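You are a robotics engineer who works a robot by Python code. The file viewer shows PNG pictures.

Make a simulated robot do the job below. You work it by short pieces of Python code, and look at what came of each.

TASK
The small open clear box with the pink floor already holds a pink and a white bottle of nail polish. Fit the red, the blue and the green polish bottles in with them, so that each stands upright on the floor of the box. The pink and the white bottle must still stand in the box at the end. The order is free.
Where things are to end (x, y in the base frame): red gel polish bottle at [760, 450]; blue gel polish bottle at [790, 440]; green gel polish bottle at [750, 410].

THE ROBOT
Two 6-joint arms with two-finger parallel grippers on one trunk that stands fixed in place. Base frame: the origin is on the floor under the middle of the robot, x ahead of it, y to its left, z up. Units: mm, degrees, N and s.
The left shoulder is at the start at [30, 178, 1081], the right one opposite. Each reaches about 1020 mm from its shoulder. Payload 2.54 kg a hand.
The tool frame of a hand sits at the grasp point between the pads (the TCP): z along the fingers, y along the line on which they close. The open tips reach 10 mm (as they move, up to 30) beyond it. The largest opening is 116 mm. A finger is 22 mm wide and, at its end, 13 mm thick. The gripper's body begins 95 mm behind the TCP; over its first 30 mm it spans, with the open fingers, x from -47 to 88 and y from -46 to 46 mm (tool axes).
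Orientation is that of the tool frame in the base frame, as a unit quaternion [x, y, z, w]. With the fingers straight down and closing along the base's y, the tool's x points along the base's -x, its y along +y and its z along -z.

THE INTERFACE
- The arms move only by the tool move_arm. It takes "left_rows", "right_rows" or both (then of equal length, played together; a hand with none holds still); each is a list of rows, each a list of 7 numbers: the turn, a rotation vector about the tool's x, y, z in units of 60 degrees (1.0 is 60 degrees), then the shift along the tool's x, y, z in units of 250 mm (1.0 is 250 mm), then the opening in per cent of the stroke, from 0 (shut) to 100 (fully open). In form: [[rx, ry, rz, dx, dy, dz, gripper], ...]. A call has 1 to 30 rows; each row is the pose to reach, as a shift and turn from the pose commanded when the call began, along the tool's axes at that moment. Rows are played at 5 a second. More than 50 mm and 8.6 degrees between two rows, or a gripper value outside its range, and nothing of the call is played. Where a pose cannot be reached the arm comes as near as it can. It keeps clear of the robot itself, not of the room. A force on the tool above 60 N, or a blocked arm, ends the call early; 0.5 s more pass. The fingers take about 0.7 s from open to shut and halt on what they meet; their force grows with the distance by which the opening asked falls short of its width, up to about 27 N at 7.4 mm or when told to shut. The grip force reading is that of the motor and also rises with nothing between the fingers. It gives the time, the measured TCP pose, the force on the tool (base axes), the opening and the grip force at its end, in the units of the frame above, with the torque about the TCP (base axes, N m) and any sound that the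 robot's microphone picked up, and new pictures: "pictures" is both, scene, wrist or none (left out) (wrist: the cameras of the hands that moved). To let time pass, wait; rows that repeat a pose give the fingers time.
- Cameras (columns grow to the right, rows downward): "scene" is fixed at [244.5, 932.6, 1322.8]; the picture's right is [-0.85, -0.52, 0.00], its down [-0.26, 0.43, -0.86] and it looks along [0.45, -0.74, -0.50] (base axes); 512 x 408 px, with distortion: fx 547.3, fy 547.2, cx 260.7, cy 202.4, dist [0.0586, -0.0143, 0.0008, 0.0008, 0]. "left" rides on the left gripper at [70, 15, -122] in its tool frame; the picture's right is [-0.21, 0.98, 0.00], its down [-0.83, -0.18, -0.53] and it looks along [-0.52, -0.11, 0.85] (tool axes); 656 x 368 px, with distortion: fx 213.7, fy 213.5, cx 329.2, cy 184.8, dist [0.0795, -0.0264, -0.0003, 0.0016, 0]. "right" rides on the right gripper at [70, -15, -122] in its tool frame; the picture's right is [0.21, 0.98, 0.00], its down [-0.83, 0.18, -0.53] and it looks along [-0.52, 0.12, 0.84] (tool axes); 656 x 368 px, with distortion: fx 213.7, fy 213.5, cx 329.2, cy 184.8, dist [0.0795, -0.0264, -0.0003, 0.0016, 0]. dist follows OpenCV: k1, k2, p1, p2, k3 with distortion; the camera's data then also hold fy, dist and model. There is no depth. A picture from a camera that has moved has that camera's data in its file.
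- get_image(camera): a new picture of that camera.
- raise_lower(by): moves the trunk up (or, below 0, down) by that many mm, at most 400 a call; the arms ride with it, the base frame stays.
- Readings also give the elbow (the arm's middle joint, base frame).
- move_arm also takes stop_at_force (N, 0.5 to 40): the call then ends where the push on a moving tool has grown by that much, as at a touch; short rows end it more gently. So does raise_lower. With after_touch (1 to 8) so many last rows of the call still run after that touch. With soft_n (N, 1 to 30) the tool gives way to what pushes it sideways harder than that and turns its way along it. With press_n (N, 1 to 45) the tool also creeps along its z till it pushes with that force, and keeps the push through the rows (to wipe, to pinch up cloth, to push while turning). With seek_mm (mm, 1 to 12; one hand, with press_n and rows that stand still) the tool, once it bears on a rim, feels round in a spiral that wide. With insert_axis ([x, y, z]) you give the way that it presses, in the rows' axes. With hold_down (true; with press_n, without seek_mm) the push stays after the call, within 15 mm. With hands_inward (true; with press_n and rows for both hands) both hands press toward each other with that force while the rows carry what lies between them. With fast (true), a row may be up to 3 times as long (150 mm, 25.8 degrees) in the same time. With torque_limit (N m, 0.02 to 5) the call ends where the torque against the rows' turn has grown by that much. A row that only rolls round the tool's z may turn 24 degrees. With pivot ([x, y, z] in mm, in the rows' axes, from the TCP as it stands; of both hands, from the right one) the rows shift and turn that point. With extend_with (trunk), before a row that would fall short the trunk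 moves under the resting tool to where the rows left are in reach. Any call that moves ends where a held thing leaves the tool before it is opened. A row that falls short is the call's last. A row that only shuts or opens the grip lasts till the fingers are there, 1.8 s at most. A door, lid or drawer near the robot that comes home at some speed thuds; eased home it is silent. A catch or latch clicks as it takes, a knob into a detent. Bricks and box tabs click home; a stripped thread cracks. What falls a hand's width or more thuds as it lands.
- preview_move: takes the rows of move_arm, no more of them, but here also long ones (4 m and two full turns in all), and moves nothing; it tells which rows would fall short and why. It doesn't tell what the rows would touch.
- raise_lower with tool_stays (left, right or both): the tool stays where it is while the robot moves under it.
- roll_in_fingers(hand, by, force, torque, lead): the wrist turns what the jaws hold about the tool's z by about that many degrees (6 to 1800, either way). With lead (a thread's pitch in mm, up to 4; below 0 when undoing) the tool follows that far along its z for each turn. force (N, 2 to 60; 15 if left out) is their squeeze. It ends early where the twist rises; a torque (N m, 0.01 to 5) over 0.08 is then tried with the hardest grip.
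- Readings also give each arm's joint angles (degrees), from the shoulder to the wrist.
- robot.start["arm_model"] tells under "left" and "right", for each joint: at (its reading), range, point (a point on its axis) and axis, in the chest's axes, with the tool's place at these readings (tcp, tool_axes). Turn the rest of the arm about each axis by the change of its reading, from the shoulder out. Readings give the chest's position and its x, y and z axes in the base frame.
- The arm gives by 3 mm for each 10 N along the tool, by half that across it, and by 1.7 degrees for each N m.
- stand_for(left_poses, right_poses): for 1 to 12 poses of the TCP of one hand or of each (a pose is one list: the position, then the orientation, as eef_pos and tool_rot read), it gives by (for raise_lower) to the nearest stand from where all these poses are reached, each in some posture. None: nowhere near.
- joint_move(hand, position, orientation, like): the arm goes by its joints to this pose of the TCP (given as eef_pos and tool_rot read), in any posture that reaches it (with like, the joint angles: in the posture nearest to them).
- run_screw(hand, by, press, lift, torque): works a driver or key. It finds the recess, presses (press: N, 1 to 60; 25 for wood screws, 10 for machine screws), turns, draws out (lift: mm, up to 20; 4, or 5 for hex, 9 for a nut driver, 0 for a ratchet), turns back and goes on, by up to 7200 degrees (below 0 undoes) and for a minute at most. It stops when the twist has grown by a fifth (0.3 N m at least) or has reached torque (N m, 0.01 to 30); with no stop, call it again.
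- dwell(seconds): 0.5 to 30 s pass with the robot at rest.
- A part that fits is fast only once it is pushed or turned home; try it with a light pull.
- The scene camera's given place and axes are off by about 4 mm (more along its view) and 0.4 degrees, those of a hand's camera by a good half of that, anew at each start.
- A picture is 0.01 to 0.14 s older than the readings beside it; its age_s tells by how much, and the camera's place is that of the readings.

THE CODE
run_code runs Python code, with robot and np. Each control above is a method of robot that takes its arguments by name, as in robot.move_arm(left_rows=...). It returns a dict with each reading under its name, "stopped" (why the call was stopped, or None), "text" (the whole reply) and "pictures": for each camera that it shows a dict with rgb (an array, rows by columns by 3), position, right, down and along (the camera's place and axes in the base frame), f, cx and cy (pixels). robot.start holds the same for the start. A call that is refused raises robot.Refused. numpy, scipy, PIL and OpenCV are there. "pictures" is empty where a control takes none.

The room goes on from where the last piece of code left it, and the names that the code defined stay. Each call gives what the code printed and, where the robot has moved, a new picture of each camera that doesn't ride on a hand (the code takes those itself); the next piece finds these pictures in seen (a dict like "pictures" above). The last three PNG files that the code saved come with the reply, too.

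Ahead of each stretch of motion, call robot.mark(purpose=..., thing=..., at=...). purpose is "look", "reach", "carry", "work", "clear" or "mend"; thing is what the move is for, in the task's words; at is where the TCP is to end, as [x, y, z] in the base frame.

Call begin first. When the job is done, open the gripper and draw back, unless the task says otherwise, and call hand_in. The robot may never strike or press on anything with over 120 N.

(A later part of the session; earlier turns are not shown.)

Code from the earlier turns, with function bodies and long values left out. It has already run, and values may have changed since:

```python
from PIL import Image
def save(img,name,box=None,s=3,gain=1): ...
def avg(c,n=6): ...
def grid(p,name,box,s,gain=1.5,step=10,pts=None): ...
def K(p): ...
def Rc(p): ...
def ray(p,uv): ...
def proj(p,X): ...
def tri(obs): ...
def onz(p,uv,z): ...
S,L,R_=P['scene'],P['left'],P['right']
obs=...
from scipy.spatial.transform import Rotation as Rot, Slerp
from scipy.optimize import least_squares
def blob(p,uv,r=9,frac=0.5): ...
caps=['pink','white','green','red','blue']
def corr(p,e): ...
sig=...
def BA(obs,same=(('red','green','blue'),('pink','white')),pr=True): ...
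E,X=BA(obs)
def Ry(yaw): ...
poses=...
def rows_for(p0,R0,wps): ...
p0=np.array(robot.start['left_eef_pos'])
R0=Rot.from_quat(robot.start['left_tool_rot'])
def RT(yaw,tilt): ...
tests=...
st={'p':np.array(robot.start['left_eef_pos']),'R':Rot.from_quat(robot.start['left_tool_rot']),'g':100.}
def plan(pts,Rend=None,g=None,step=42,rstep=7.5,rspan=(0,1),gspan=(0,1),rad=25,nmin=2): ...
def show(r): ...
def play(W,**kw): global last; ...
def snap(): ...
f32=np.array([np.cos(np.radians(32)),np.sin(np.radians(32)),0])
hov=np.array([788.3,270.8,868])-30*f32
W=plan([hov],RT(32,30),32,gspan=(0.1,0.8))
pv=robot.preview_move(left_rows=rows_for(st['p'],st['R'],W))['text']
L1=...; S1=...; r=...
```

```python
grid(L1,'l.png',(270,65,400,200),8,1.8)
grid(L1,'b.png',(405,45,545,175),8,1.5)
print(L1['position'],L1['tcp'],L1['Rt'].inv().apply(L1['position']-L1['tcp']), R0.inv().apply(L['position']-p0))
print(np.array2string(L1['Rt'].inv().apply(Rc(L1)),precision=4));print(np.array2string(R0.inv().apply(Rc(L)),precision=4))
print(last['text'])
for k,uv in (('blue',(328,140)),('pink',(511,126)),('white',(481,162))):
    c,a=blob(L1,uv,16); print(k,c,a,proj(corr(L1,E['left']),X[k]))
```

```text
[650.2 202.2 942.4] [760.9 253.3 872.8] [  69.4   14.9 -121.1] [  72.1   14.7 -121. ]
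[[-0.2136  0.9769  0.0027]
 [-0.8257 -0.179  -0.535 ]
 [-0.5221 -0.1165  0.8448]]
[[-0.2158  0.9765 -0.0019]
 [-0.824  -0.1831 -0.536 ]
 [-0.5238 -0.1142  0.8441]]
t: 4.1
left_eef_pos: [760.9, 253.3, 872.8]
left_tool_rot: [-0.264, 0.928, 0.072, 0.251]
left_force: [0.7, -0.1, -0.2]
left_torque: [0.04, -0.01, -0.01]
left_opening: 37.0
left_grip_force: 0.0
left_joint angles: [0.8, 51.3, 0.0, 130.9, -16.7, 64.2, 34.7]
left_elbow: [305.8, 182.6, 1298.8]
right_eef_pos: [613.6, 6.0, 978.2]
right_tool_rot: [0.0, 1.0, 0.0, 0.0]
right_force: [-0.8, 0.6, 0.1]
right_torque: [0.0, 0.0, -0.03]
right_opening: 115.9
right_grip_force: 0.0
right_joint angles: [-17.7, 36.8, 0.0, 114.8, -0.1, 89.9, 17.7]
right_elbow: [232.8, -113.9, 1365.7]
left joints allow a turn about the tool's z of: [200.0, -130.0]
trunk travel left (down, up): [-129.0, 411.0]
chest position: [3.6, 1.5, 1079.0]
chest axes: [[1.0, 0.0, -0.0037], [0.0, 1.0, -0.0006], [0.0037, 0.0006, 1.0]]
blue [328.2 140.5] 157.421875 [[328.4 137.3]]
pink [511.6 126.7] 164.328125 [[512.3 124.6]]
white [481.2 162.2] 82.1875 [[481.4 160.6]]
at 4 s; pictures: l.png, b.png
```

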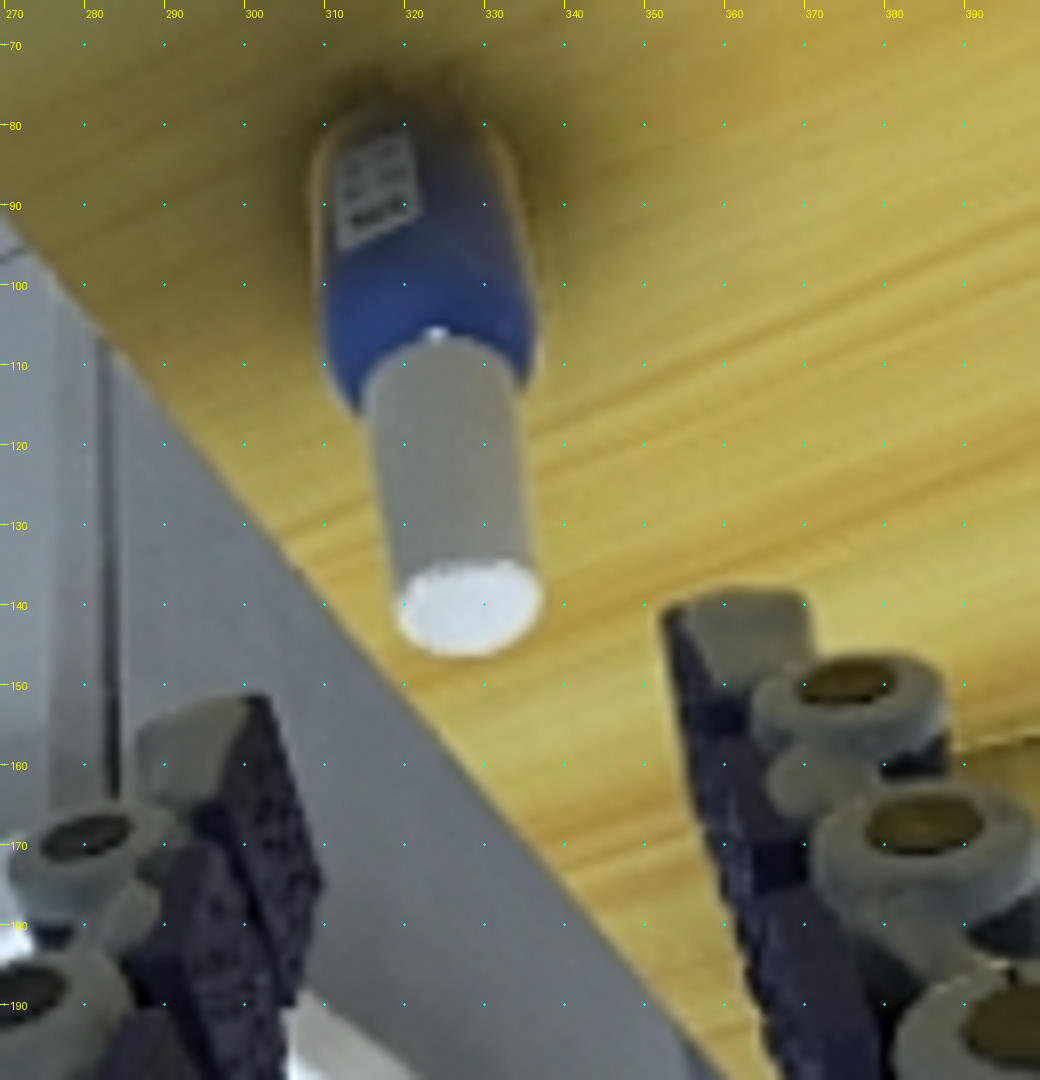

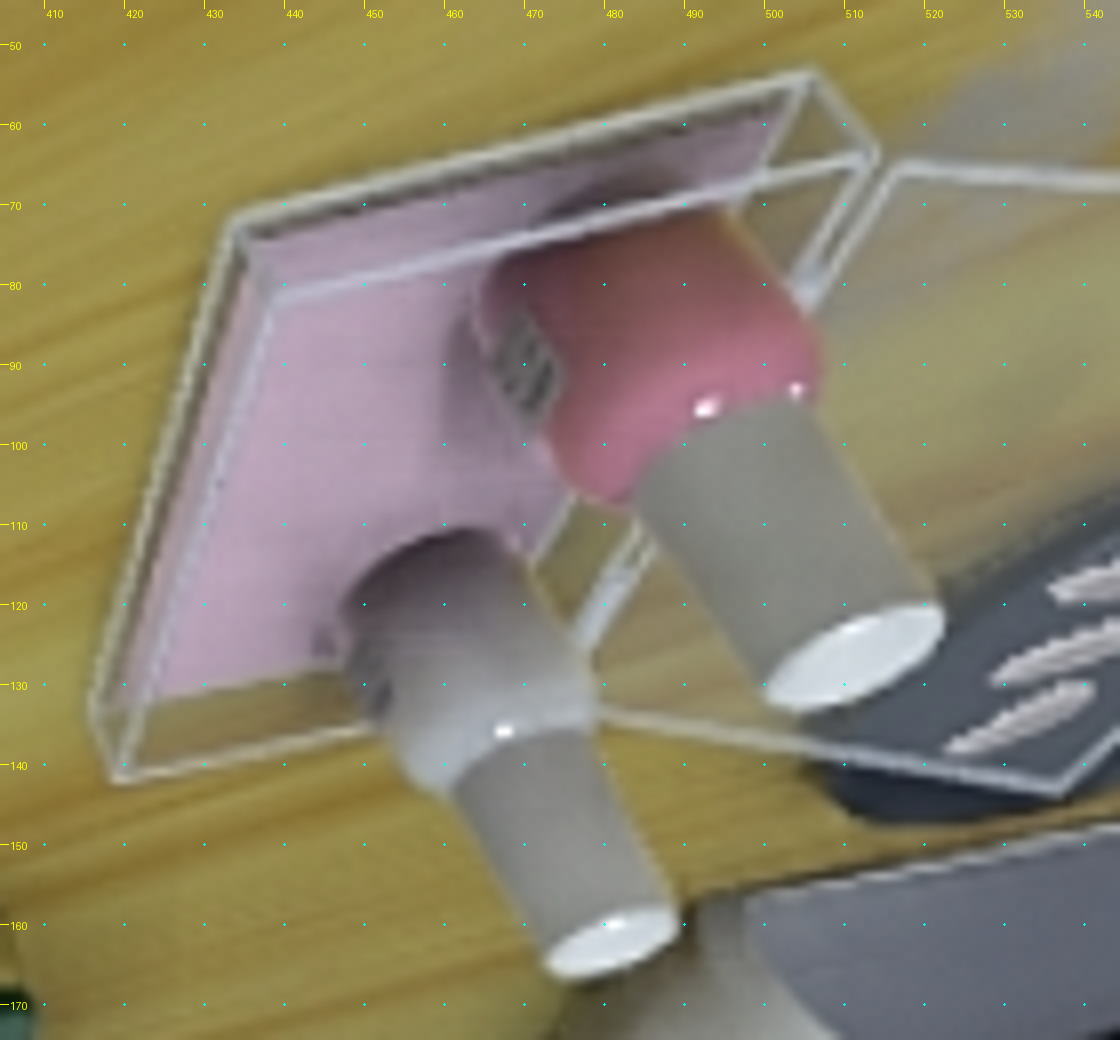

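```python
S['id']='S';L['id']='L0';R_['id']='R0';L1['id']='L1';S1['id']='S'
for k,uv in (('blue',(328,140)),('pink',(511,126)),('white',(481,162))): obs[k].append((L1,blob(L1,uv,16)[0]))
obs['rim near-right(-x,-y)'].append((L1,(438.2,82)))
obs['rim hinge -x'].append((L1,(513.5,64)))
obs['bot hinge -x'].append((L1,(505.8,53.8)))
obs['bot -x-y'].append((L1,(433.6,72)))
obs['lid +x'].append((L1,(537.2,143.2)))
obs['lid -x'].append((L1,(611,73.5)))
obs['rim +x-y']=[(L1,(419.6,141.8)),(R_,(498.5,242.5))]
obs['f1']=[(L1,(309.8,174.5)),(S1,(194.3,184.5))]
def BA(obs,same=(('red','green','blue'),('pink','white')),pr=True):
    ks=list(obs); X0=np.array([tri(obs[k])[0] for k in ks]); cs=list(sig)
    vs=sorted({p['id'] for k in ks for p,_ in obs[k] if p['cam']!='scene'}); n0=18+6*len(vs)
    sv=np.array([.7,.7,.7,.12,.12,.12])
    def un(x):
        E={c:x[6*i:6*i+6] for i,c in enumerate(cs+vs)}; E['S']=np.zeros(6); return E,dict(zip(ks,x[n0:].reshape(-1,3)))
    def f(x):
        E,X=un(x); C={}
        r=[E[c]/sig[c] for c in cs]+[E[v]/sv for v in vs]
        for k in ks:
            for p,uv in obs[k]:
                if p['id'] not in C: C[p['id']]=corr(p,E[p['cam']]+E[p['id']])
                r.append((proj(C[p['id']],X[k])[0]-uv)/(0.3 if k.split('_')[0] in caps else 0.7))
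        for g in same:
            for a in g[1:]: r.append([(X[a][2]-X[g[0]][2])/0.3])
        return np.concatenate(r)
    s=least_squares(f,np.r_[np.zeros(n0),X0.ravel()]); E,X=un(s.x)
    sd=np.sqrt(np.diag(np.linalg.inv(s.jac.T@s.jac)))
    if pr:
        print('cost',s.cost,len(s.fun))
        for c in cs+vs: print(c,np.array2string(E[c],precision=2))
        for i,k in enumerate(ks): print(k,X[k],sd[n0+3*i:n0+3+3*i],[float(np.linalg.norm(proj(corr(p,E[p['cam']]+E[p['id']]),X[k])[0]-uv).round(1)) for p,uv in obs[k]])
    return E,X
E,X=BA(obs)
def C(p): return corr(p,E[p['cam']]+E.get(p.get('id'),np.zeros(6)))
def tool(p,x): return p['Rt'].inv().apply(x-p['tcp'])
print('f1 tool',tool(L1,X['f1']),'blue tool',tool(L1,X['blue']))
def ontool(p,uv,ax,val):
    o,d=ray(C(p),uv); o=tool(p,o); d=p['Rt'].inv().apply(d); return o+d*(val-o[ax])/d[ax]
for uv,x in (((303,151.5),11),((352,140.7),11),((309.8,174.5),-11),((370.5,139.5),11),((286.5,157),11),((387.5,151),12),((270.5,173),12),((375,149.8),13),((280,168.8),13),((385,168),14),((399,168),13)): print(uv,ontool(L1,uv,0,x))
```

```text
cost 8.214632342936083 129
scene [ 2.55  2.41  0.52 -0.06 -0.17 -0.15]
left [ 0.81  0.52 -2.16 -0.02 -0.15 -0.04]
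right [-0.07  0.31 -0.52  0.14  0.    0.03]
L0 [ 0.25  0.3  -0.07  0.04 -0.07  0.04]
L1 [-0.13 -0.22 -0.09 -0.05  0.01 -0.06]
R0 [-0.01  0.05 -0.04  0.05  0.    0.01]
pink [730.4 432.8 816.6] [1.6 1.6 1.9] [0.2, 0.1, 0.2, 0.1]
white [783.3 464.5 816.5] [1.7 1.6 1.9] [0.2, 0.1, 0.4, 0.1]
green [585.7 404.5 813.8] [1.4 1.6 1.8] [0.1, 0.1, 0.0]
red [578.7 482.4 813.8] [1.5 1.5 1.9] [0.1, 0.2]
blue [790.1 270.9 813.8] [1.9 1.6 1.9] [0.2, 0.1, 0.1]
rim near-right(-x,-y) [741.  380.6 756.7] [1.8 1.7 2.2] [0.5, 0.1, 0.2]
rim hinge -x [705.2 439.2 757.8] [1.6 1.7 2.1] [0.1, 0.2, 0.6, 0.4]
rim hinge +x [789.7 491.1 758.7] [3.1 2.3 3.1] [0.3, 0.4]
bot hinge -x [705.2 439.4 740.9] [1.7 1.7 2.2] [0.3, 0.3, 0.2, 0.1]
bot -x-y [741.  381.2 740.7] [1.8 1.7 2.2] [0.7, 0.4, 0.2, 0.1]
lid -x [673.8 491.7 794.1] [1.6 1.7 2. ] [0.1, 0.4, 0.2, 0.1]
lid +x [757.8 543.5 794.6] [1.7 1.8 2.1] [0.3, 0.2, 0.5, 0.3]
rim +x-y [823.  430.2 758.9] [11.8 16.2 13. ] [0.0, 0.0]
f1 [791.1 250.6 852.9] [2.3 1.7 2. ] [0.1, 0.3]
f1 tool [-10.9 -18.2  29.4] blue tool [ 0.3 -0.5 68.2]
(303, 151.5) [ 11.  -17.3  26.6]
(352, 140.7) [11.  20.  27.8]
(309.8, 174.5) [-11.  -18.3  29.8]
(370.5, 139.5) [11.  32.8 22.7]
(286.5, 157) [ 11.  -29.6  22.4]
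(387.5, 151) [12.  38.9 -3. ]
(270.5, 173) [ 12.  -35.9  -1.3]
(375, 149.8) [13.  32.1  0.1]
(280, 168.8) [ 13.  -29.4   0. ]
(385, 168) [ 14.   32.6 -25.9]
(399, 168) [ 13.   39.3 -26.8]
at 4 s; pictures: none, as the robot has not moved
```

```python
st['p']=np.array(last['left_eef_pos'])
def fdir(yaw): return np.array([np.cos(np.radians(yaw)),np.sin(np.radians(yaw)),0])
def grasp_tcp(top,yaw,tilt,depth=20,fw=1.5,dy=0):
    Rr=RT(yaw,tilt); return top+fw*fdir(yaw)-[0,0,depth]-Rr.apply([0,-dy,28.5])
g=grasp_tcp(X['blue'],32,30,dy=-1.4);print(g)
robot.mark(purpose='reach',thing='blue gel polish bottle',at=[float(v) for v in g])
r=play(plan([g],step=20))
L2,S2=snap();L2['id']='L2';S2['id']='S'
grid(L2,'l.png',(260,70,410,230),7,1.6)
grid(S2,'s.png',(165,170,235,255),11,1.6)
print(proj(C(L2),X['blue']))
```

```text
[780.1 263.  818.5]
t 5.5 stopped None pos [780.8, 263.8, 815.8] cmd [780.1 263.  818.5] roterr [ 0.21 -0.21 -0.22] F [0.8, 0.1, -0.5] open 37.0 grip 0.1 q [1.7, 60.0, 0.0, 133.6, -16.3, 63.9, 33.8]
  > left joints allow a turn about the tool's z of: [200.0, -130.0]
[[333.2 181. ]]
at 6 s; pictures: scene, l.png, s.png
```

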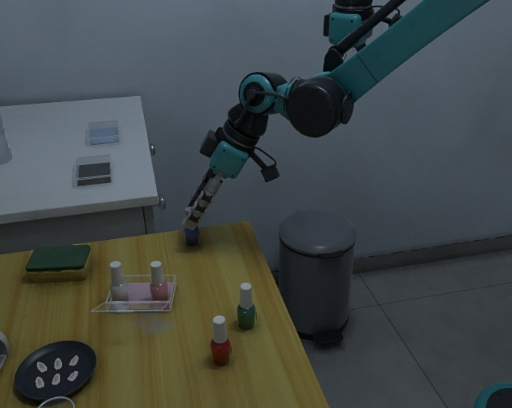

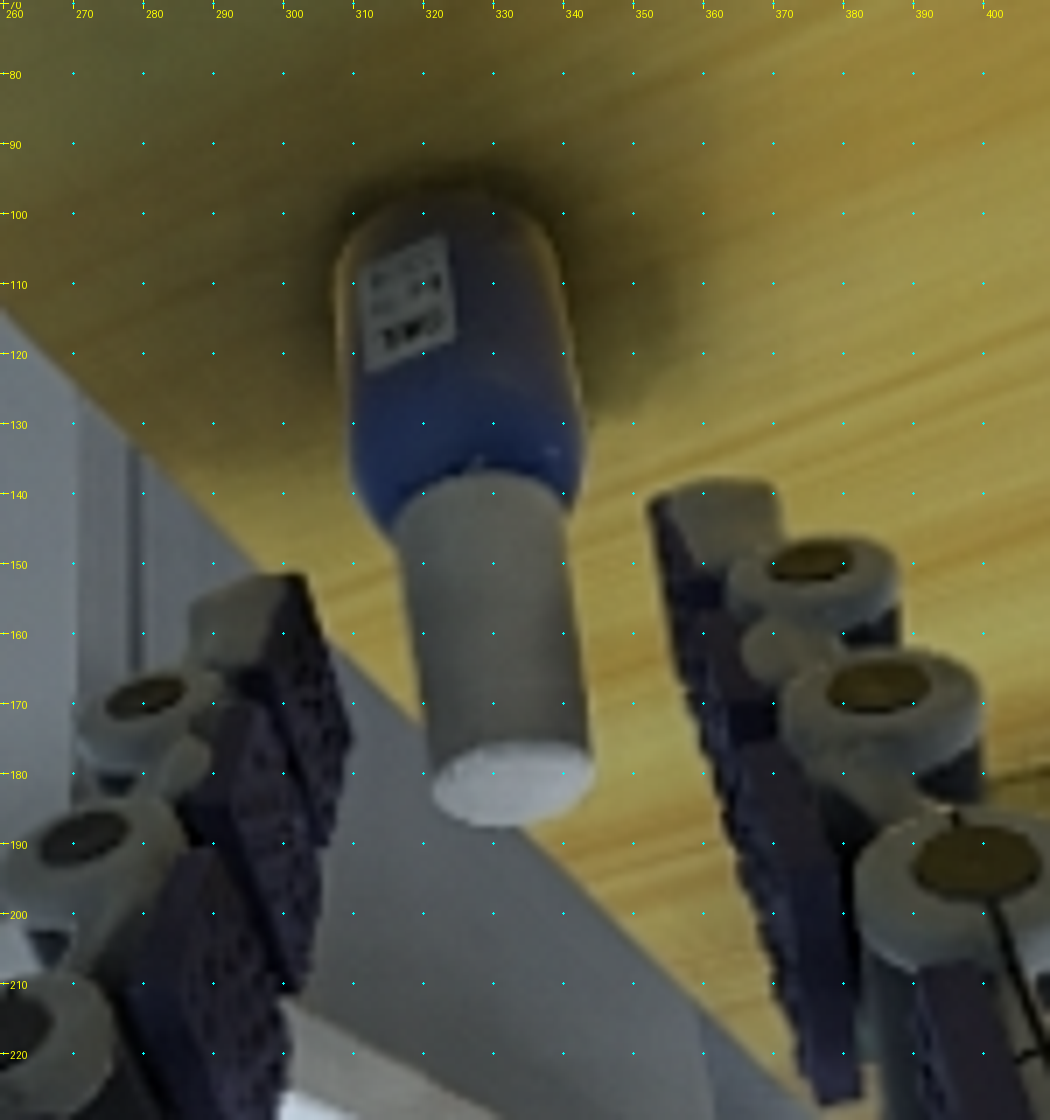

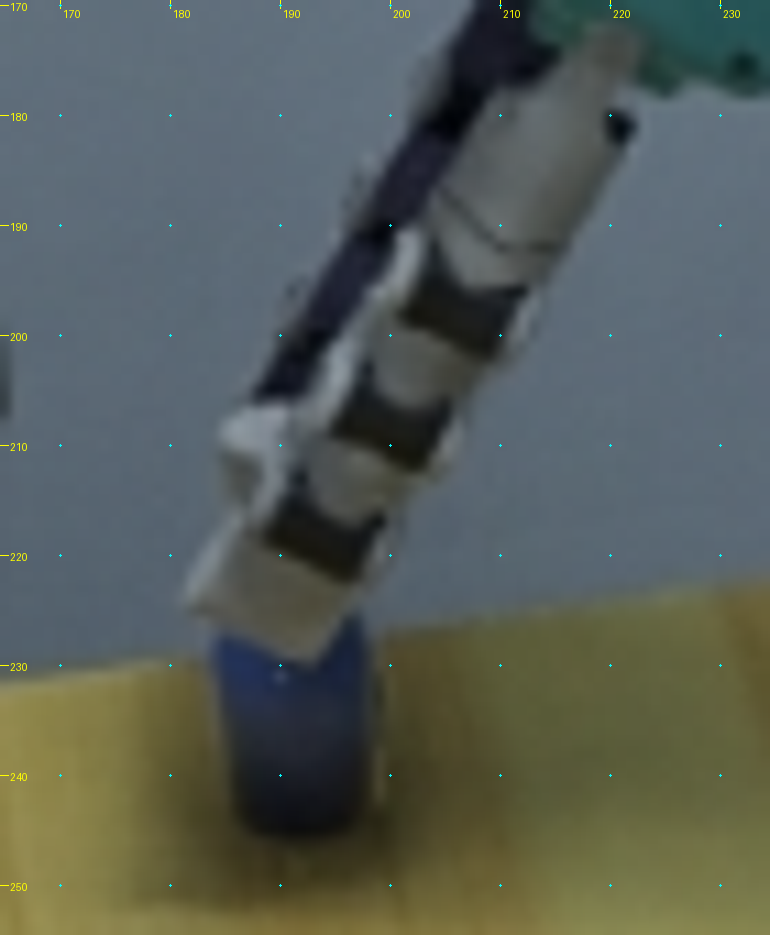

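```python
r=play([(st['p'],st['R'],0)])
L3,S3=snap();L3['id']='L3';S3['id']='S'
grid(L3,'l.png',(260,70,410,230),7,1.6)
grid(S3,'s.png',(165,170,235,255),11,1.6)
grid(L2,'b.png',(420,55,600,215),6,1.5)
print(proj(C(L3),X['blue']),proj(C(L2),[X['pink'],X['white']]))
```

```text
t 6.3 stopped None pos [780.8, 263.8, 815.8] cmd [780.1 263.  818.5] roterr [ 0.2  -0.18 -0.25] F [-0.9, 0.4, 1.3] open 18.4 grip 26.3 q [1.7, 60.0, 0.0, 133.6, -16.3, 64.0, 33.8]
  > left joints allow a turn about the tool's z of: [200.0, -130.0]
[[333.1 181. ]] [[570.7 162.9]
 [519.1 196.6]]
at 6 s; pictures: scene, l.png, s.png, b.png
```

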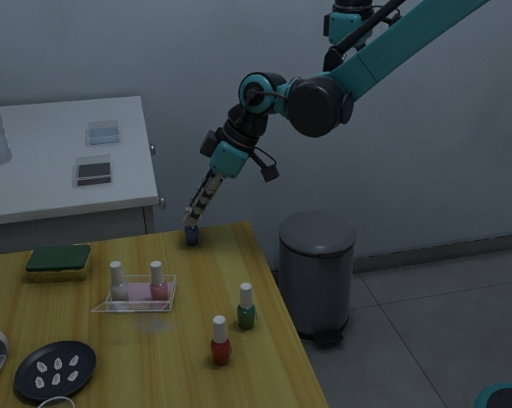

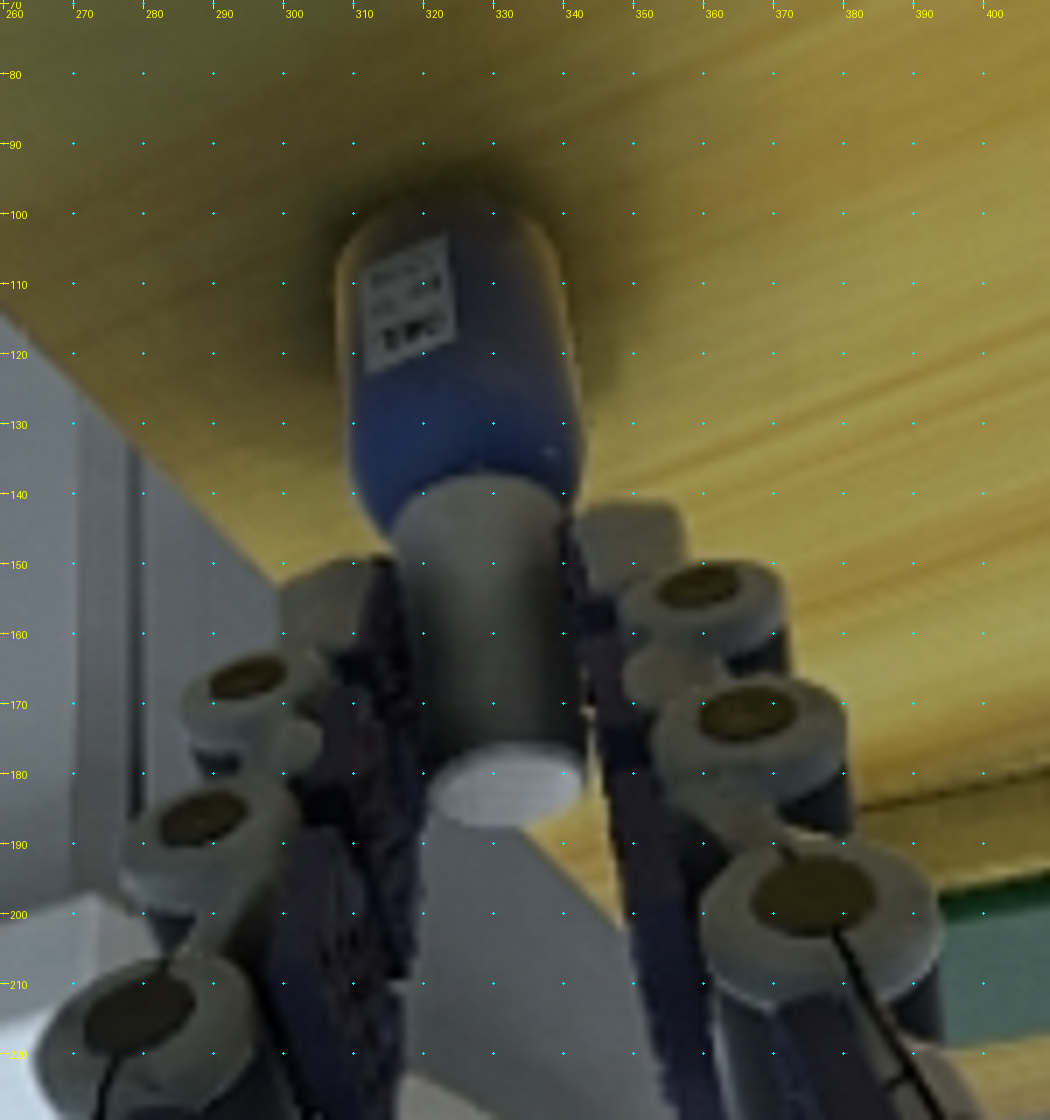

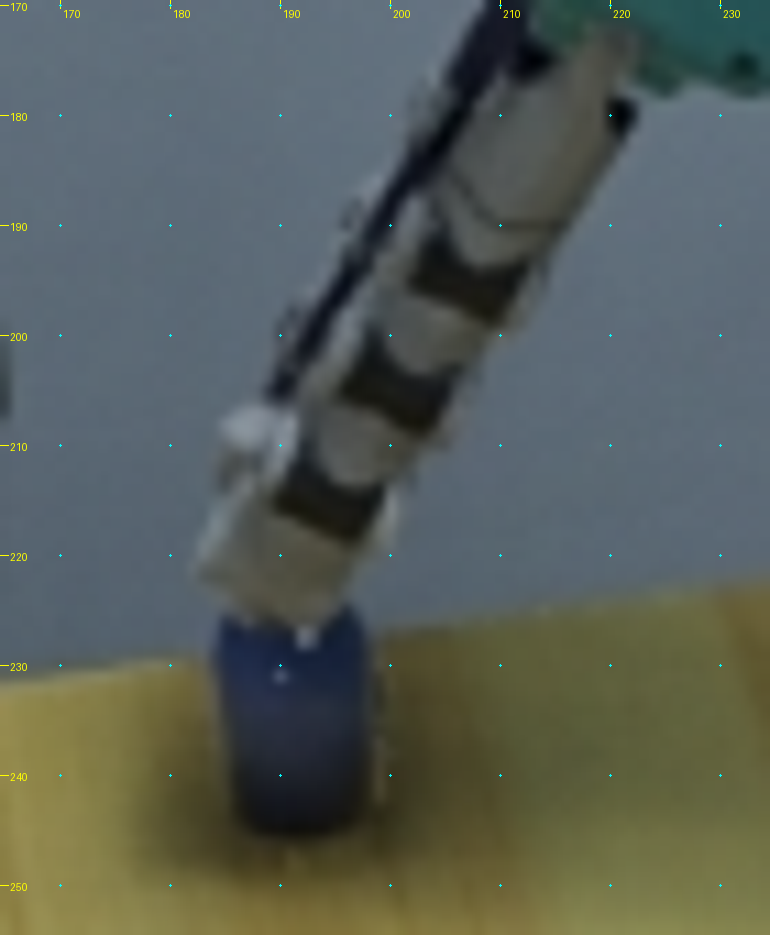

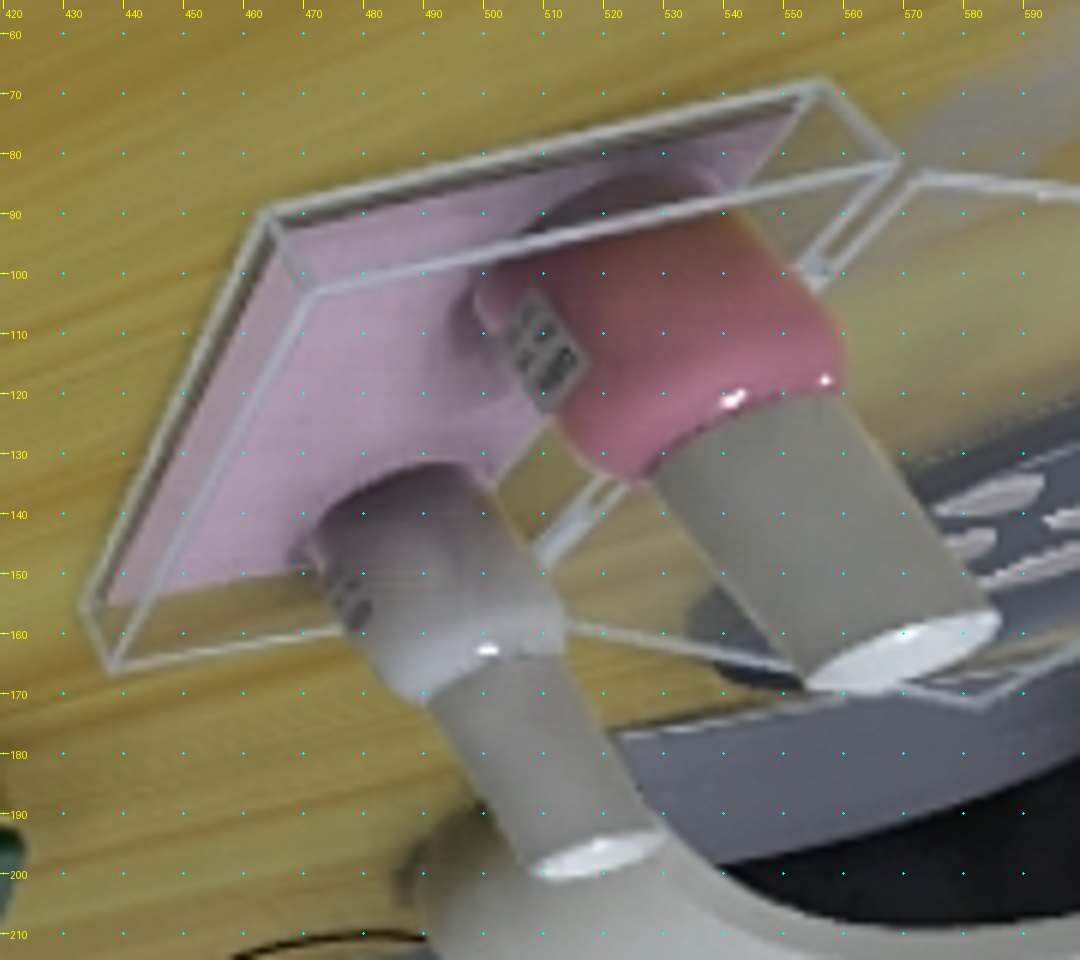

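```python
obs['blue'].append((L2,(332.8,181.5)))
obs['pink'].append((L2,(570,163)));obs['white'].append((L2,(519,197)))
obs['rim near-right(-x,-y)'].append((L2,(471.6,103.3)));obs['rim hinge -x'].append((L2,(568,81.3)))
obs['bot hinge -x'].append((L2,(556,68.2)));obs['bot -x-y'].append((L2,(464,90)));obs['rim +x-y'].append((L2,(438,166)));obs['lid +x'].append((L2,(582.5,171.8)))
E,X=BA(obs)
def boxframe():
    global BC,U,V
    BC=(X['rim near-right(-x,-y)']+X['rim hinge +x'])/2; BC[2]=0
    U=fdir(31.4);V=fdir(121.4)
boxframe()
def uv_(x): return np.array([(x-BC)@U,(x-BC)@V,x[2]])
for k in X: print(k,uv_(X[k]))
off=X['blue']-L3['tcp']; print(off)
tb=BC+22.5*U-16*V+[0,0,X['white'][2]]
tcp=tb-Rot.from_euler('z',75-32,degrees=True).apply(off); print(tb,tcp)
hov=tcp+[0,0,32]-1.5*V
W=plan([st['p']+[0,0,50],hov+[0,-25,10],hov],RT(75,30),step=32,rspan=(0.12,0.9),rad=30)
pv=robot.preview_move(left_rows=rows_for(st['p'],st['R'],W))['text'];print(len(W),pv)
if pv.startswith('every'):
    robot.mark(purpose='carry',thing='blue gel polish bottle',at=[float(v) for v in tcp])
    r=play(W)
    L4,S4=snap();L4['id']='L4';S4['id']='S'
    grid(L4,'l.png',(230,50,470,230),5,1.6)
    grid(S4,'s.png',(85,205,195,320),9,1.6)
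```

```text
cost 10.353182946234845 153
scene [ 2.49  2.43  0.37 -0.07 -0.18 -0.15]
left [ 0.79  0.49 -2.22 -0.04 -0.15 -0.06]
right [-0.04  0.3  -0.63  0.14  0.01  0.03]
L0 [ 0.24  0.34 -0.09  0.06 -0.06  0.05]
L1 [-0.16 -0.15 -0.05 -0.04  0.03 -0.04]
L2 [ 0.05 -0.12 -0.03 -0.03 -0.02 -0.03]
R0 [-0.01  0.04 -0.05  0.05  0.01  0.01]
pink [730.5 432.6 816.6] [1.5 1.5 1.8] [0.2, 0.1, 0.2, 0.1, 0.1]
white [783.3 464.5 816.6] [1.5 1.6 1.8] [0.2, 0.1, 0.4, 0.0, 0.2]
green [585.7 404.4 813.9] [1.4 1.5 1.7] [0.1, 0.1, 0.0]
red [578.7 482.4 813.9] [1.4 1.5 1.7] [0.1, 0.1]
blue [790.2 270.8 813.9] [1.8 1.5 1.7] [0.2, 0.1, 0.1, 0.1]
rim near-right(-x,-y) [740.8 380.7 757.3] [1.6 1.7 2. ] [0.6, 0.0, 0.5, 0.4]
rim hinge -x [705.3 439.  757.5] [1.5 1.7 2. ] [0.1, 0.3, 0.8, 0.1, 0.5]
rim hinge +x [789.7 491.1 758.7] [3.  2.2 3. ] [0.3, 0.4]
bot hinge -x [705.2 439.4 741. ] [1.5 1.7 2. ] [0.3, 0.2, 0.2, 0.1, 0.1]
bot -x-y [740.9 381.2 741. ] [1.6 1.7 2.1] [0.8, 0.3, 0.3, 0.3, 0.3]
lid -x [673.9 491.7 794.1] [1.5 1.7 1.9] [0.1, 0.4, 0.2, 0.1]
lid +x [758.1 543.4 794.4] [1.6 1.8 2. ] [0.4, 0.3, 0.6, 0.1, 0.3]
rim +x-y [825.1 432.5 756.9] [4.9 6.6 4.9] [0.1, 0.2, 0.2]
f1 [791.1 250.5 853. ] [2.2 1.6 1.9] [0.1, 0.3]
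pink [-31.4  15.4 816.6]
white [ 30.3  15.  816.6]
green [-169.6   66.6  813.9]
red [-135.   136.9  813.9]
blue [ -64.7 -153.9  813.9]
rim near-right(-x,-y) [-49.6 -34.3 757.3]
rim hinge -x [-49.6  33.9 757.5]
rim hinge +x [ 49.6  34.3 758.7]
bot hinge -x [-49.4  34.2 741. ]
bot -x-y [-49.3 -34.  741. ]
lid -x [-48.9  95.2 794.1]
lid +x [ 49.9  95.5 794.4]
rim +x-y [ 49.3 -34.  756.9]
f1 [ -74.6 -171.7  853. ]
[ 9.4  7.  -1.9]
[792.8 433.9 816.6] [790.7 422.4 818.5]
10 every row is in reach
t 8.0 stopped stopped in row 7 (left hand): the held thing left the tool; the commanded pose is now the measured one pos [789.7, 354.7, 862.0] cmd [791.5 421.2 850.5] roterr [ -0.05   0.05 -13.63] F [-0.9, 1.0, 0.6] open 0.0 grip 19.6 q [5.6, 63.2, 0.0, 119.6, -25.6, 73.5, 59.6]
  > left joints allow a turn about the tool's z of: [230.0, -110.0]
  > stopped in row 7 (left hand): the held thing left the tool; the commanded pose is now the measured one
at 8 s; pictures: scene, l.png, s.png
```

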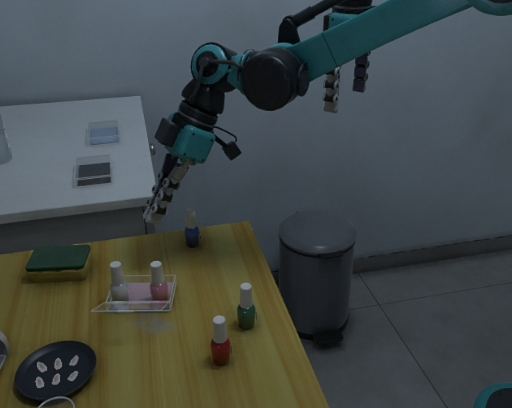

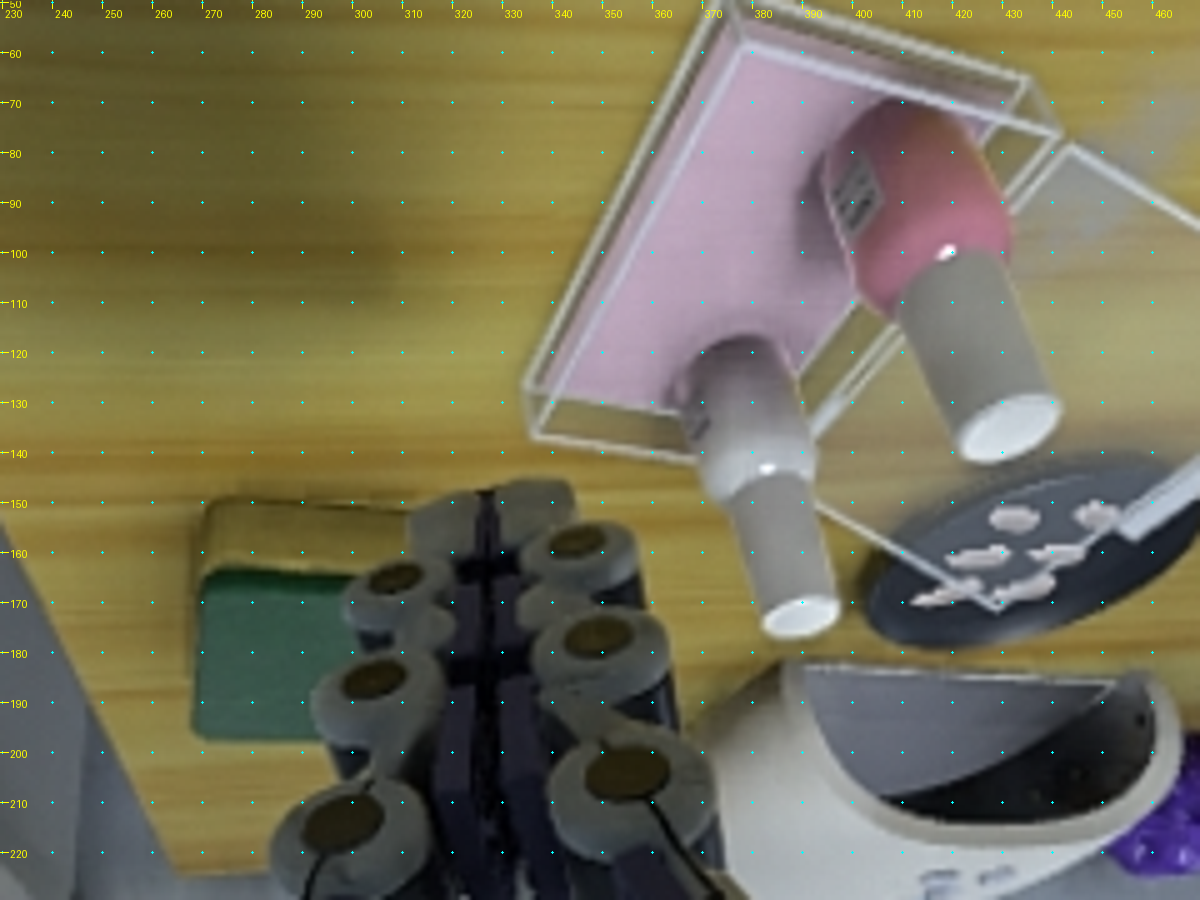

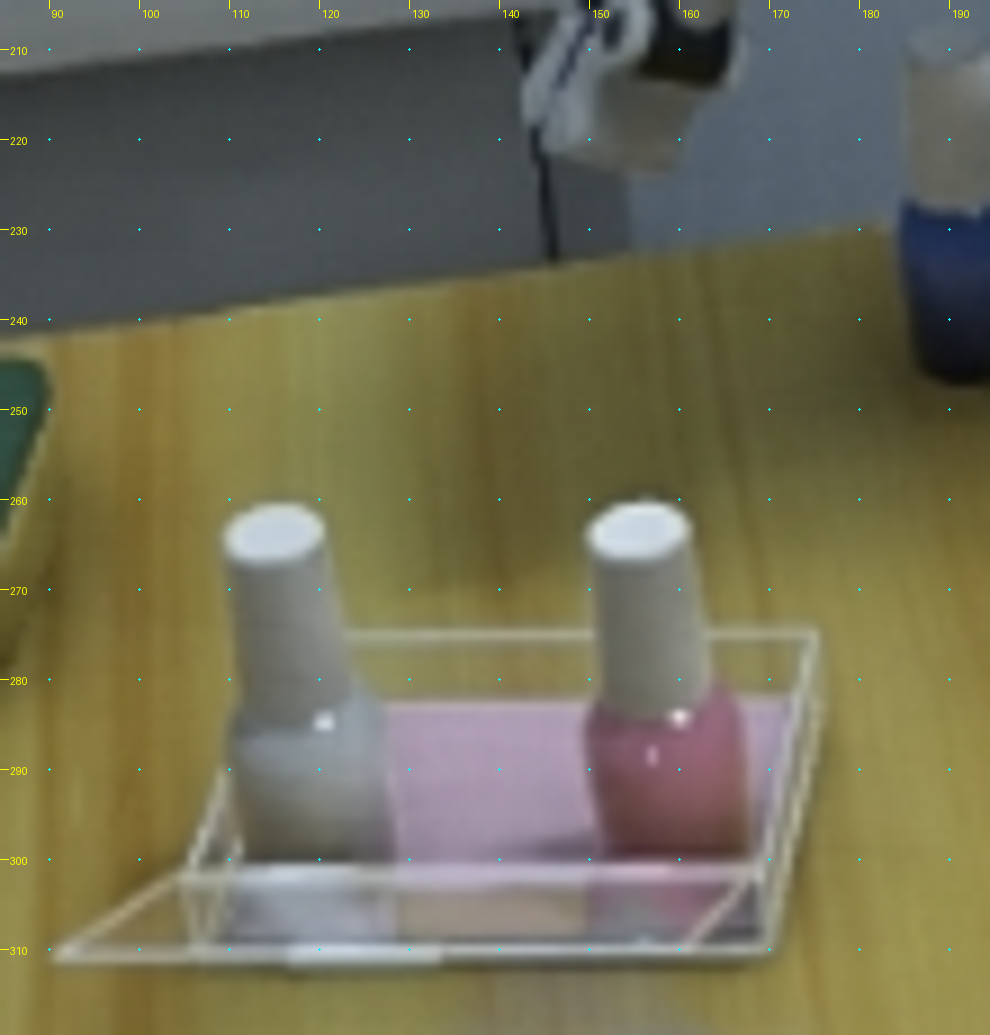

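```python
st['R']=Rot.from_quat(last['left_tool_rot'])
print(last['text'])
grid(L4,'l.png',(0,0,656,368),2,1.5,50)
a=Image.fromarray(np.clip(np.hstack([S1['rgb'][198:255,172:210],S4['rgb'][198:255,172:210]])*2,0,255).astype(np.uint8)); a.resize((a.width*14,a.height*14),Image.BICUBIC).save('s.png')
def ring(c,z,r,n=40): return [[c[0]+r*np.cos(t),c[1]+r*np.sin(t),z] for t in np.linspace(0,2*np.pi,n,endpoint=False)]
def model(c): return ring(c,c[2],8)+ring(c,c[2]-33,9.5)+ring(c,c[2]-43,13.5)+ring(c,c[2]-74,13.5)
grid(L2,'b.png',(280,85,380,200),9,2,pts=proj(C(L2),model(X['blue'])))
```

```text
t: 8.0
left_eef_pos: [789.7, 354.7, 862.0]
left_tool_rot: [-0.493, 0.831, 0.132, 0.222]
left_force: [-0.9, 1.0, 0.6]
left_torque: [-0.04, 0.02, 0.04]
left_opening: 0.0
left_grip_force: 19.6
left_joint angles: [5.6, 63.2, 0.0, 119.6, -25.6, 73.5, 59.6]
left_elbow: [342.7, 208.2, 1239.3]
right_eef_pos: [614.1, 6.4, 977.9]
right_tool_rot: [0.0, 1.0, 0.0, 0.0]
right_force: [-0.4, 1.0, -0.3]
right_torque: [0.0, -0.02, 0.01]
right_opening: 115.9
right_grip_force: 0.1
right_joint angles: [-17.7, 36.7, 0.0, 114.8, -0.1, 89.9, 17.7]
right_elbow: [228.6, -112.9, 1364.3]
left joints allow a turn about the tool's z of: [230.0, -110.0]
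trunk travel left (down, up): [-129.0, 411.0]
chest position: [4.7, 1.5, 1078.1]
chest axes: [[1.0, -0.0001, -0.0043], [0.0001, 1.0, -0.0011], [0.0043, 0.0011, 1.0]]
stopped in row 7 (left hand): the held thing left the tool; the commanded pose is now the measured one
at 8 s; pictures: l.png, s.png, b.png
```

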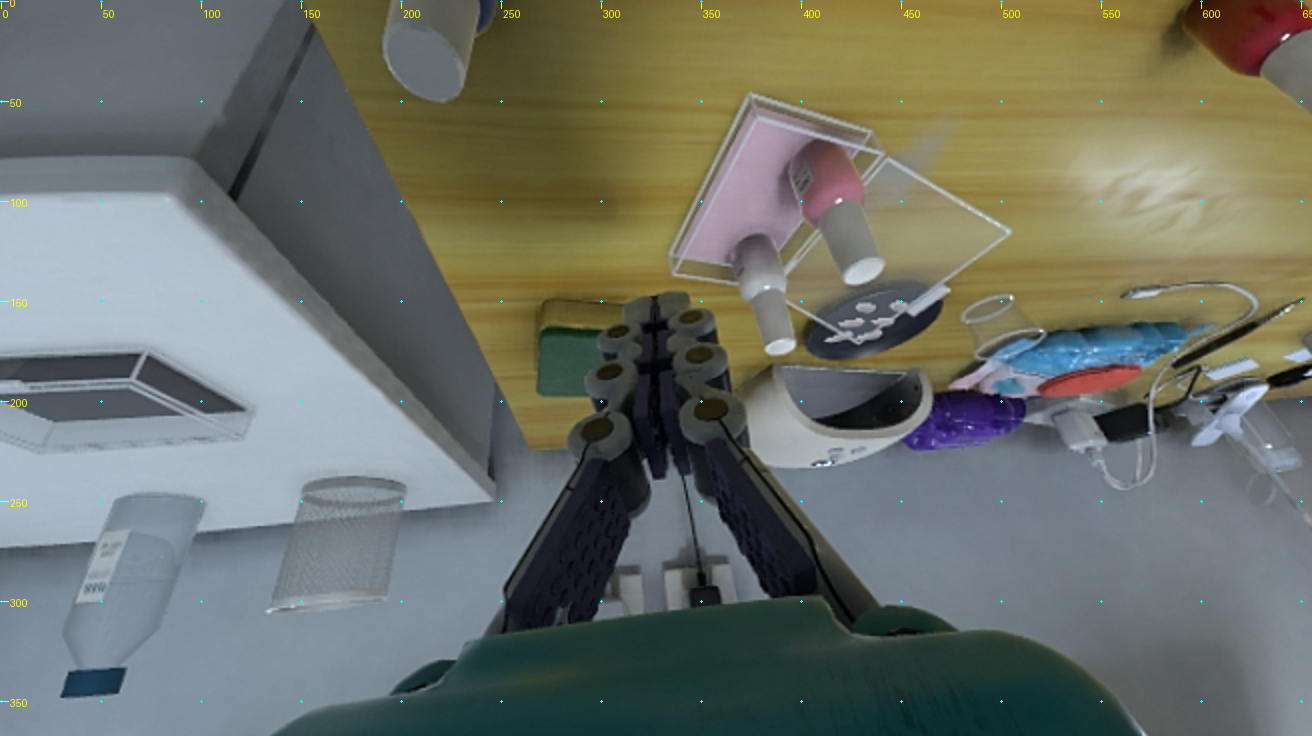

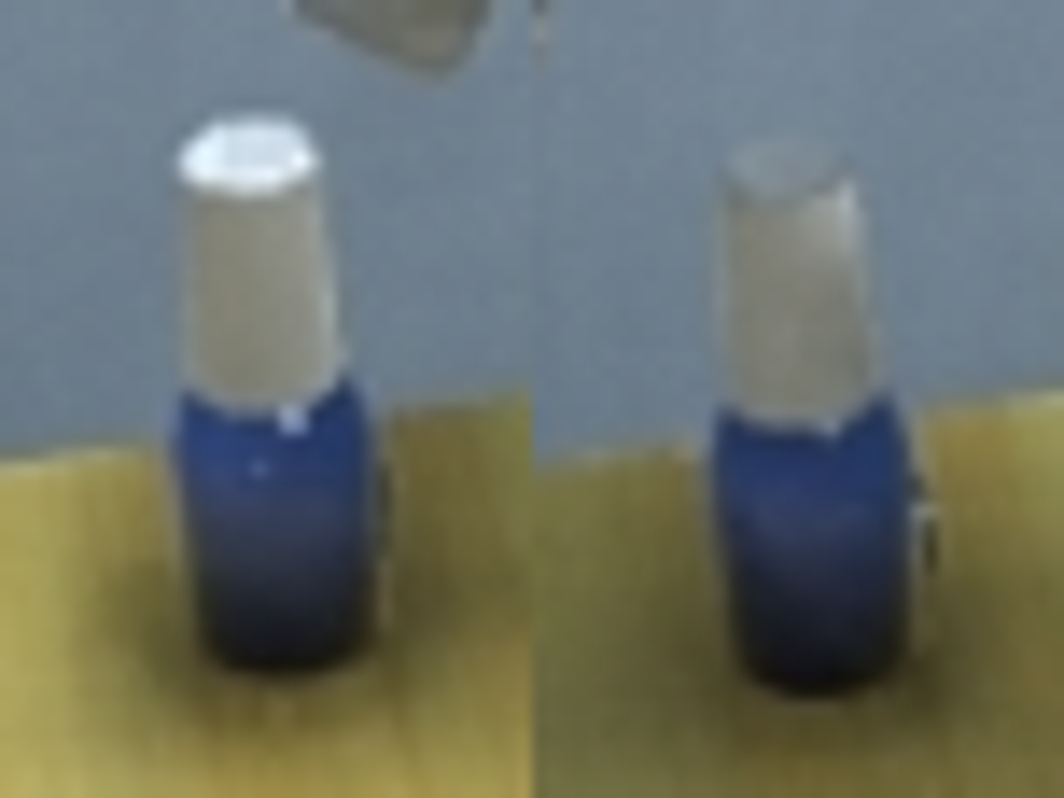

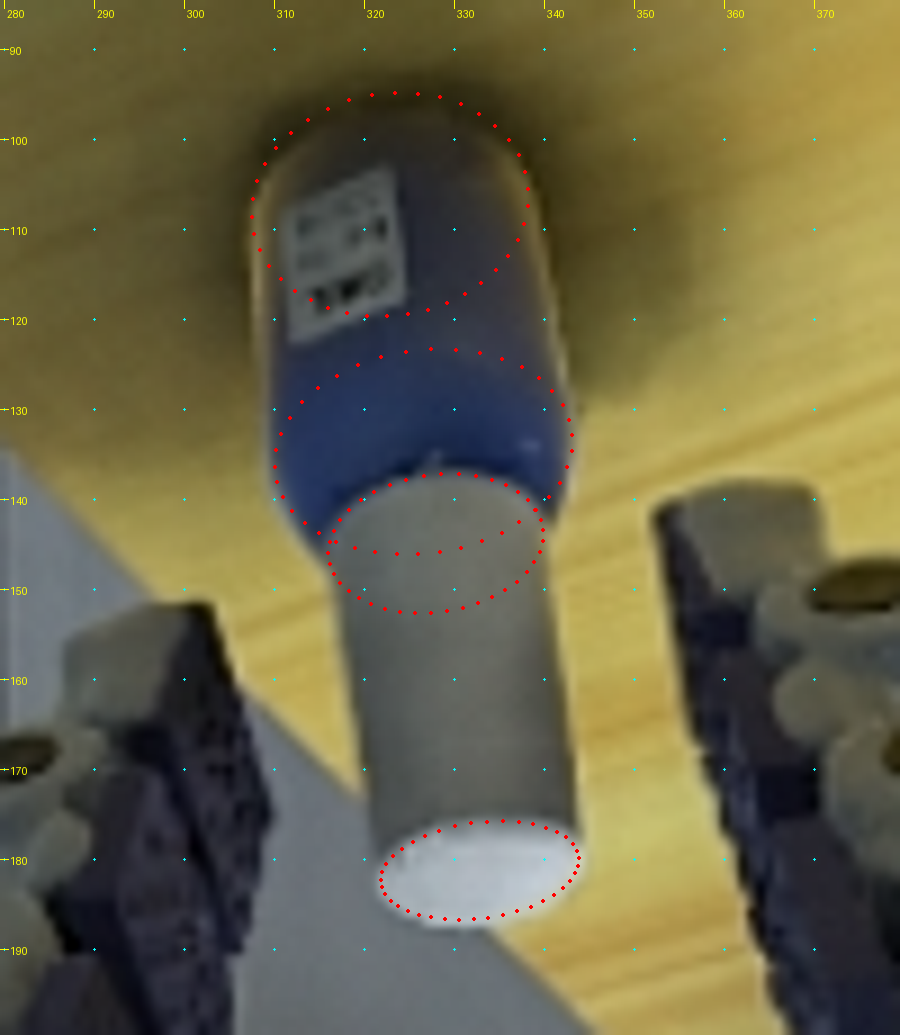

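```python
obs['pink'].append((L4,blob(L4,(431,135),16)[0]));obs['white'].append((L4,blob(L4,(389.6,172.8),14)[0]))
obs['rim near-right(-x,-y)'].append((L4,(378.4,57.7)));obs['rim hinge -x'].append((L4,(441,76.2)))
obs['bot hinge -x'].append((L4,(435,65.3)));obs['rim +x-y'].append((L4,(336,136.6)));obs['lid +x'].append((L4,(429,171.5)))
obs['blue_2']=[(L4,(211.5,32)),(S4,(189.9,210.1))]
same=(('red','green','blue','blue_2'),('pink','white'))
E,X=BA(obs,same)
grid(L4,'b.png',(175,0,260,70),10,2,pts=proj(C(L4),ring(X['blue_2'],X['blue_2'][2],8.2)))
g=grasp_tcp(X['blue_2'],45,30,depth=22,fw=2.5,dy=-1.4);print(g)
if np.linalg.norm(X['blue_2']-X['blue'])<9:
    st['g']=0
    robot.mark(purpose='mend',thing='blue gel polish bottle',at=[float(v) for v in g])
    r=play(plan([g+[0,0,46]-10*fdir(45),g+[0,0,20]-4*fdir(45)],RT(45,30),32,step=30,rspan=(0,.8),gspan=(0,.4),rad=20))
    L5,S5=snap();L5['id']='L5';S5['id']='S'
    grid(L5,'l.png',(260,70,410,230),7,1.6,pts=proj(C(L5),ring(X['blue_2'],X['blue_2'][2],8.2)))
```

```text
cost 12.53155513888933 178
scene [ 2.98  2.5   1.04 -0.15 -0.16 -0.11]
left [-0.1   0.82 -2.33 -0.   -0.13 -0.06]
right [-0.39  0.29 -0.75  0.16  0.04  0.02]
L0 [ 0.23  0.38 -0.05  0.05 -0.06  0.05]
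L1 [-0.12 -0.2  -0.27 -0.05  0.01 -0.03]
L2 [ 0.09 -0.14 -0.3  -0.04 -0.03 -0.02]
L4 [-0.2   0.08  0.43  0.04  0.04 -0.03]
R0 [-0.06  0.04 -0.06  0.06  0.01  0.01]
pink [730.6 431.5 817. ] [1.1 1.2 1.7] [0.3, 0.1, 0.2, 0.1, 0.2, 0.2]
white [783.5 463.4 817. ] [1.2 1.3 1.8] [0.2, 0.0, 0.5, 0.0, 0.2, 0.1]
green [586.  403.2 814.3] [1.1 1.2 1.7] [0.1, 0.1, 0.0]
red [578.8 481.3 814.3] [1.2 1.2 1.7] [0.1, 0.2]
blue [790.3 269.8 814.3] [1.5 1.3 1.7] [0.0, 0.1, 0.1, 0.0]
rim near-right(-x,-y) [740.8 379.5 757.9] [1.3 1.3 1.9] [0.5, 0.1, 0.6, 0.4, 0.3]
rim hinge -x [705.4 437.9 758. ] [1.2 1.4 1.9] [0.1, 0.3, 0.8, 0.2, 0.5, 0.0]
rim hinge +x [789.9 490.  759.1] [2.9 2.  3. ] [0.3, 0.4]
bot hinge -x [705.4 438.2 741.4] [1.2 1.4 2. ] [0.3, 0.2, 0.2, 0.1, 0.2, 0.3]
bot -x-y [741.  380.1 741.6] [1.3 1.4 2. ] [0.7, 0.3, 0.3, 0.3, 0.3]
lid -x [674.1 490.5 794.5] [1.2 1.4 1.9] [0.1, 0.4, 0.2, 0.1]
lid +x [758.3 542.3 794.8] [1.2 1.5 1.9] [0.4, 0.3, 0.5, 0.1, 0.4, 0.2]
rim +x-y [825.1 431.2 757.5] [2.6 3.5 3.2] [0.1, 0.2, 0.1, 0.1]
f1 [791.2 249.6 853.5] [2.  1.4 1.9] [0.2, 0.5]
blue_2 [787.3 272.7 814.2] [1.4 1.3 1.7] [0.1, 0.3]
[780.  263.4 816.9]
t 9.7 stopped None pos [776.0, 259.9, 835.9] cmd [777.2 260.6 836.9] roterr [ 0.23 -0.02  0.1 ] F [-0.1, 0.0, 0.3] open 37.3 grip 0.1 q [-0.5, 59.5, 0.0, 129.6, -22.8, 69.3, 49.8]
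  > left joints allow a turn about the tool's z of: [220.0, -120.0]
at 10 s; pictures: scene, b.png, l.png
```

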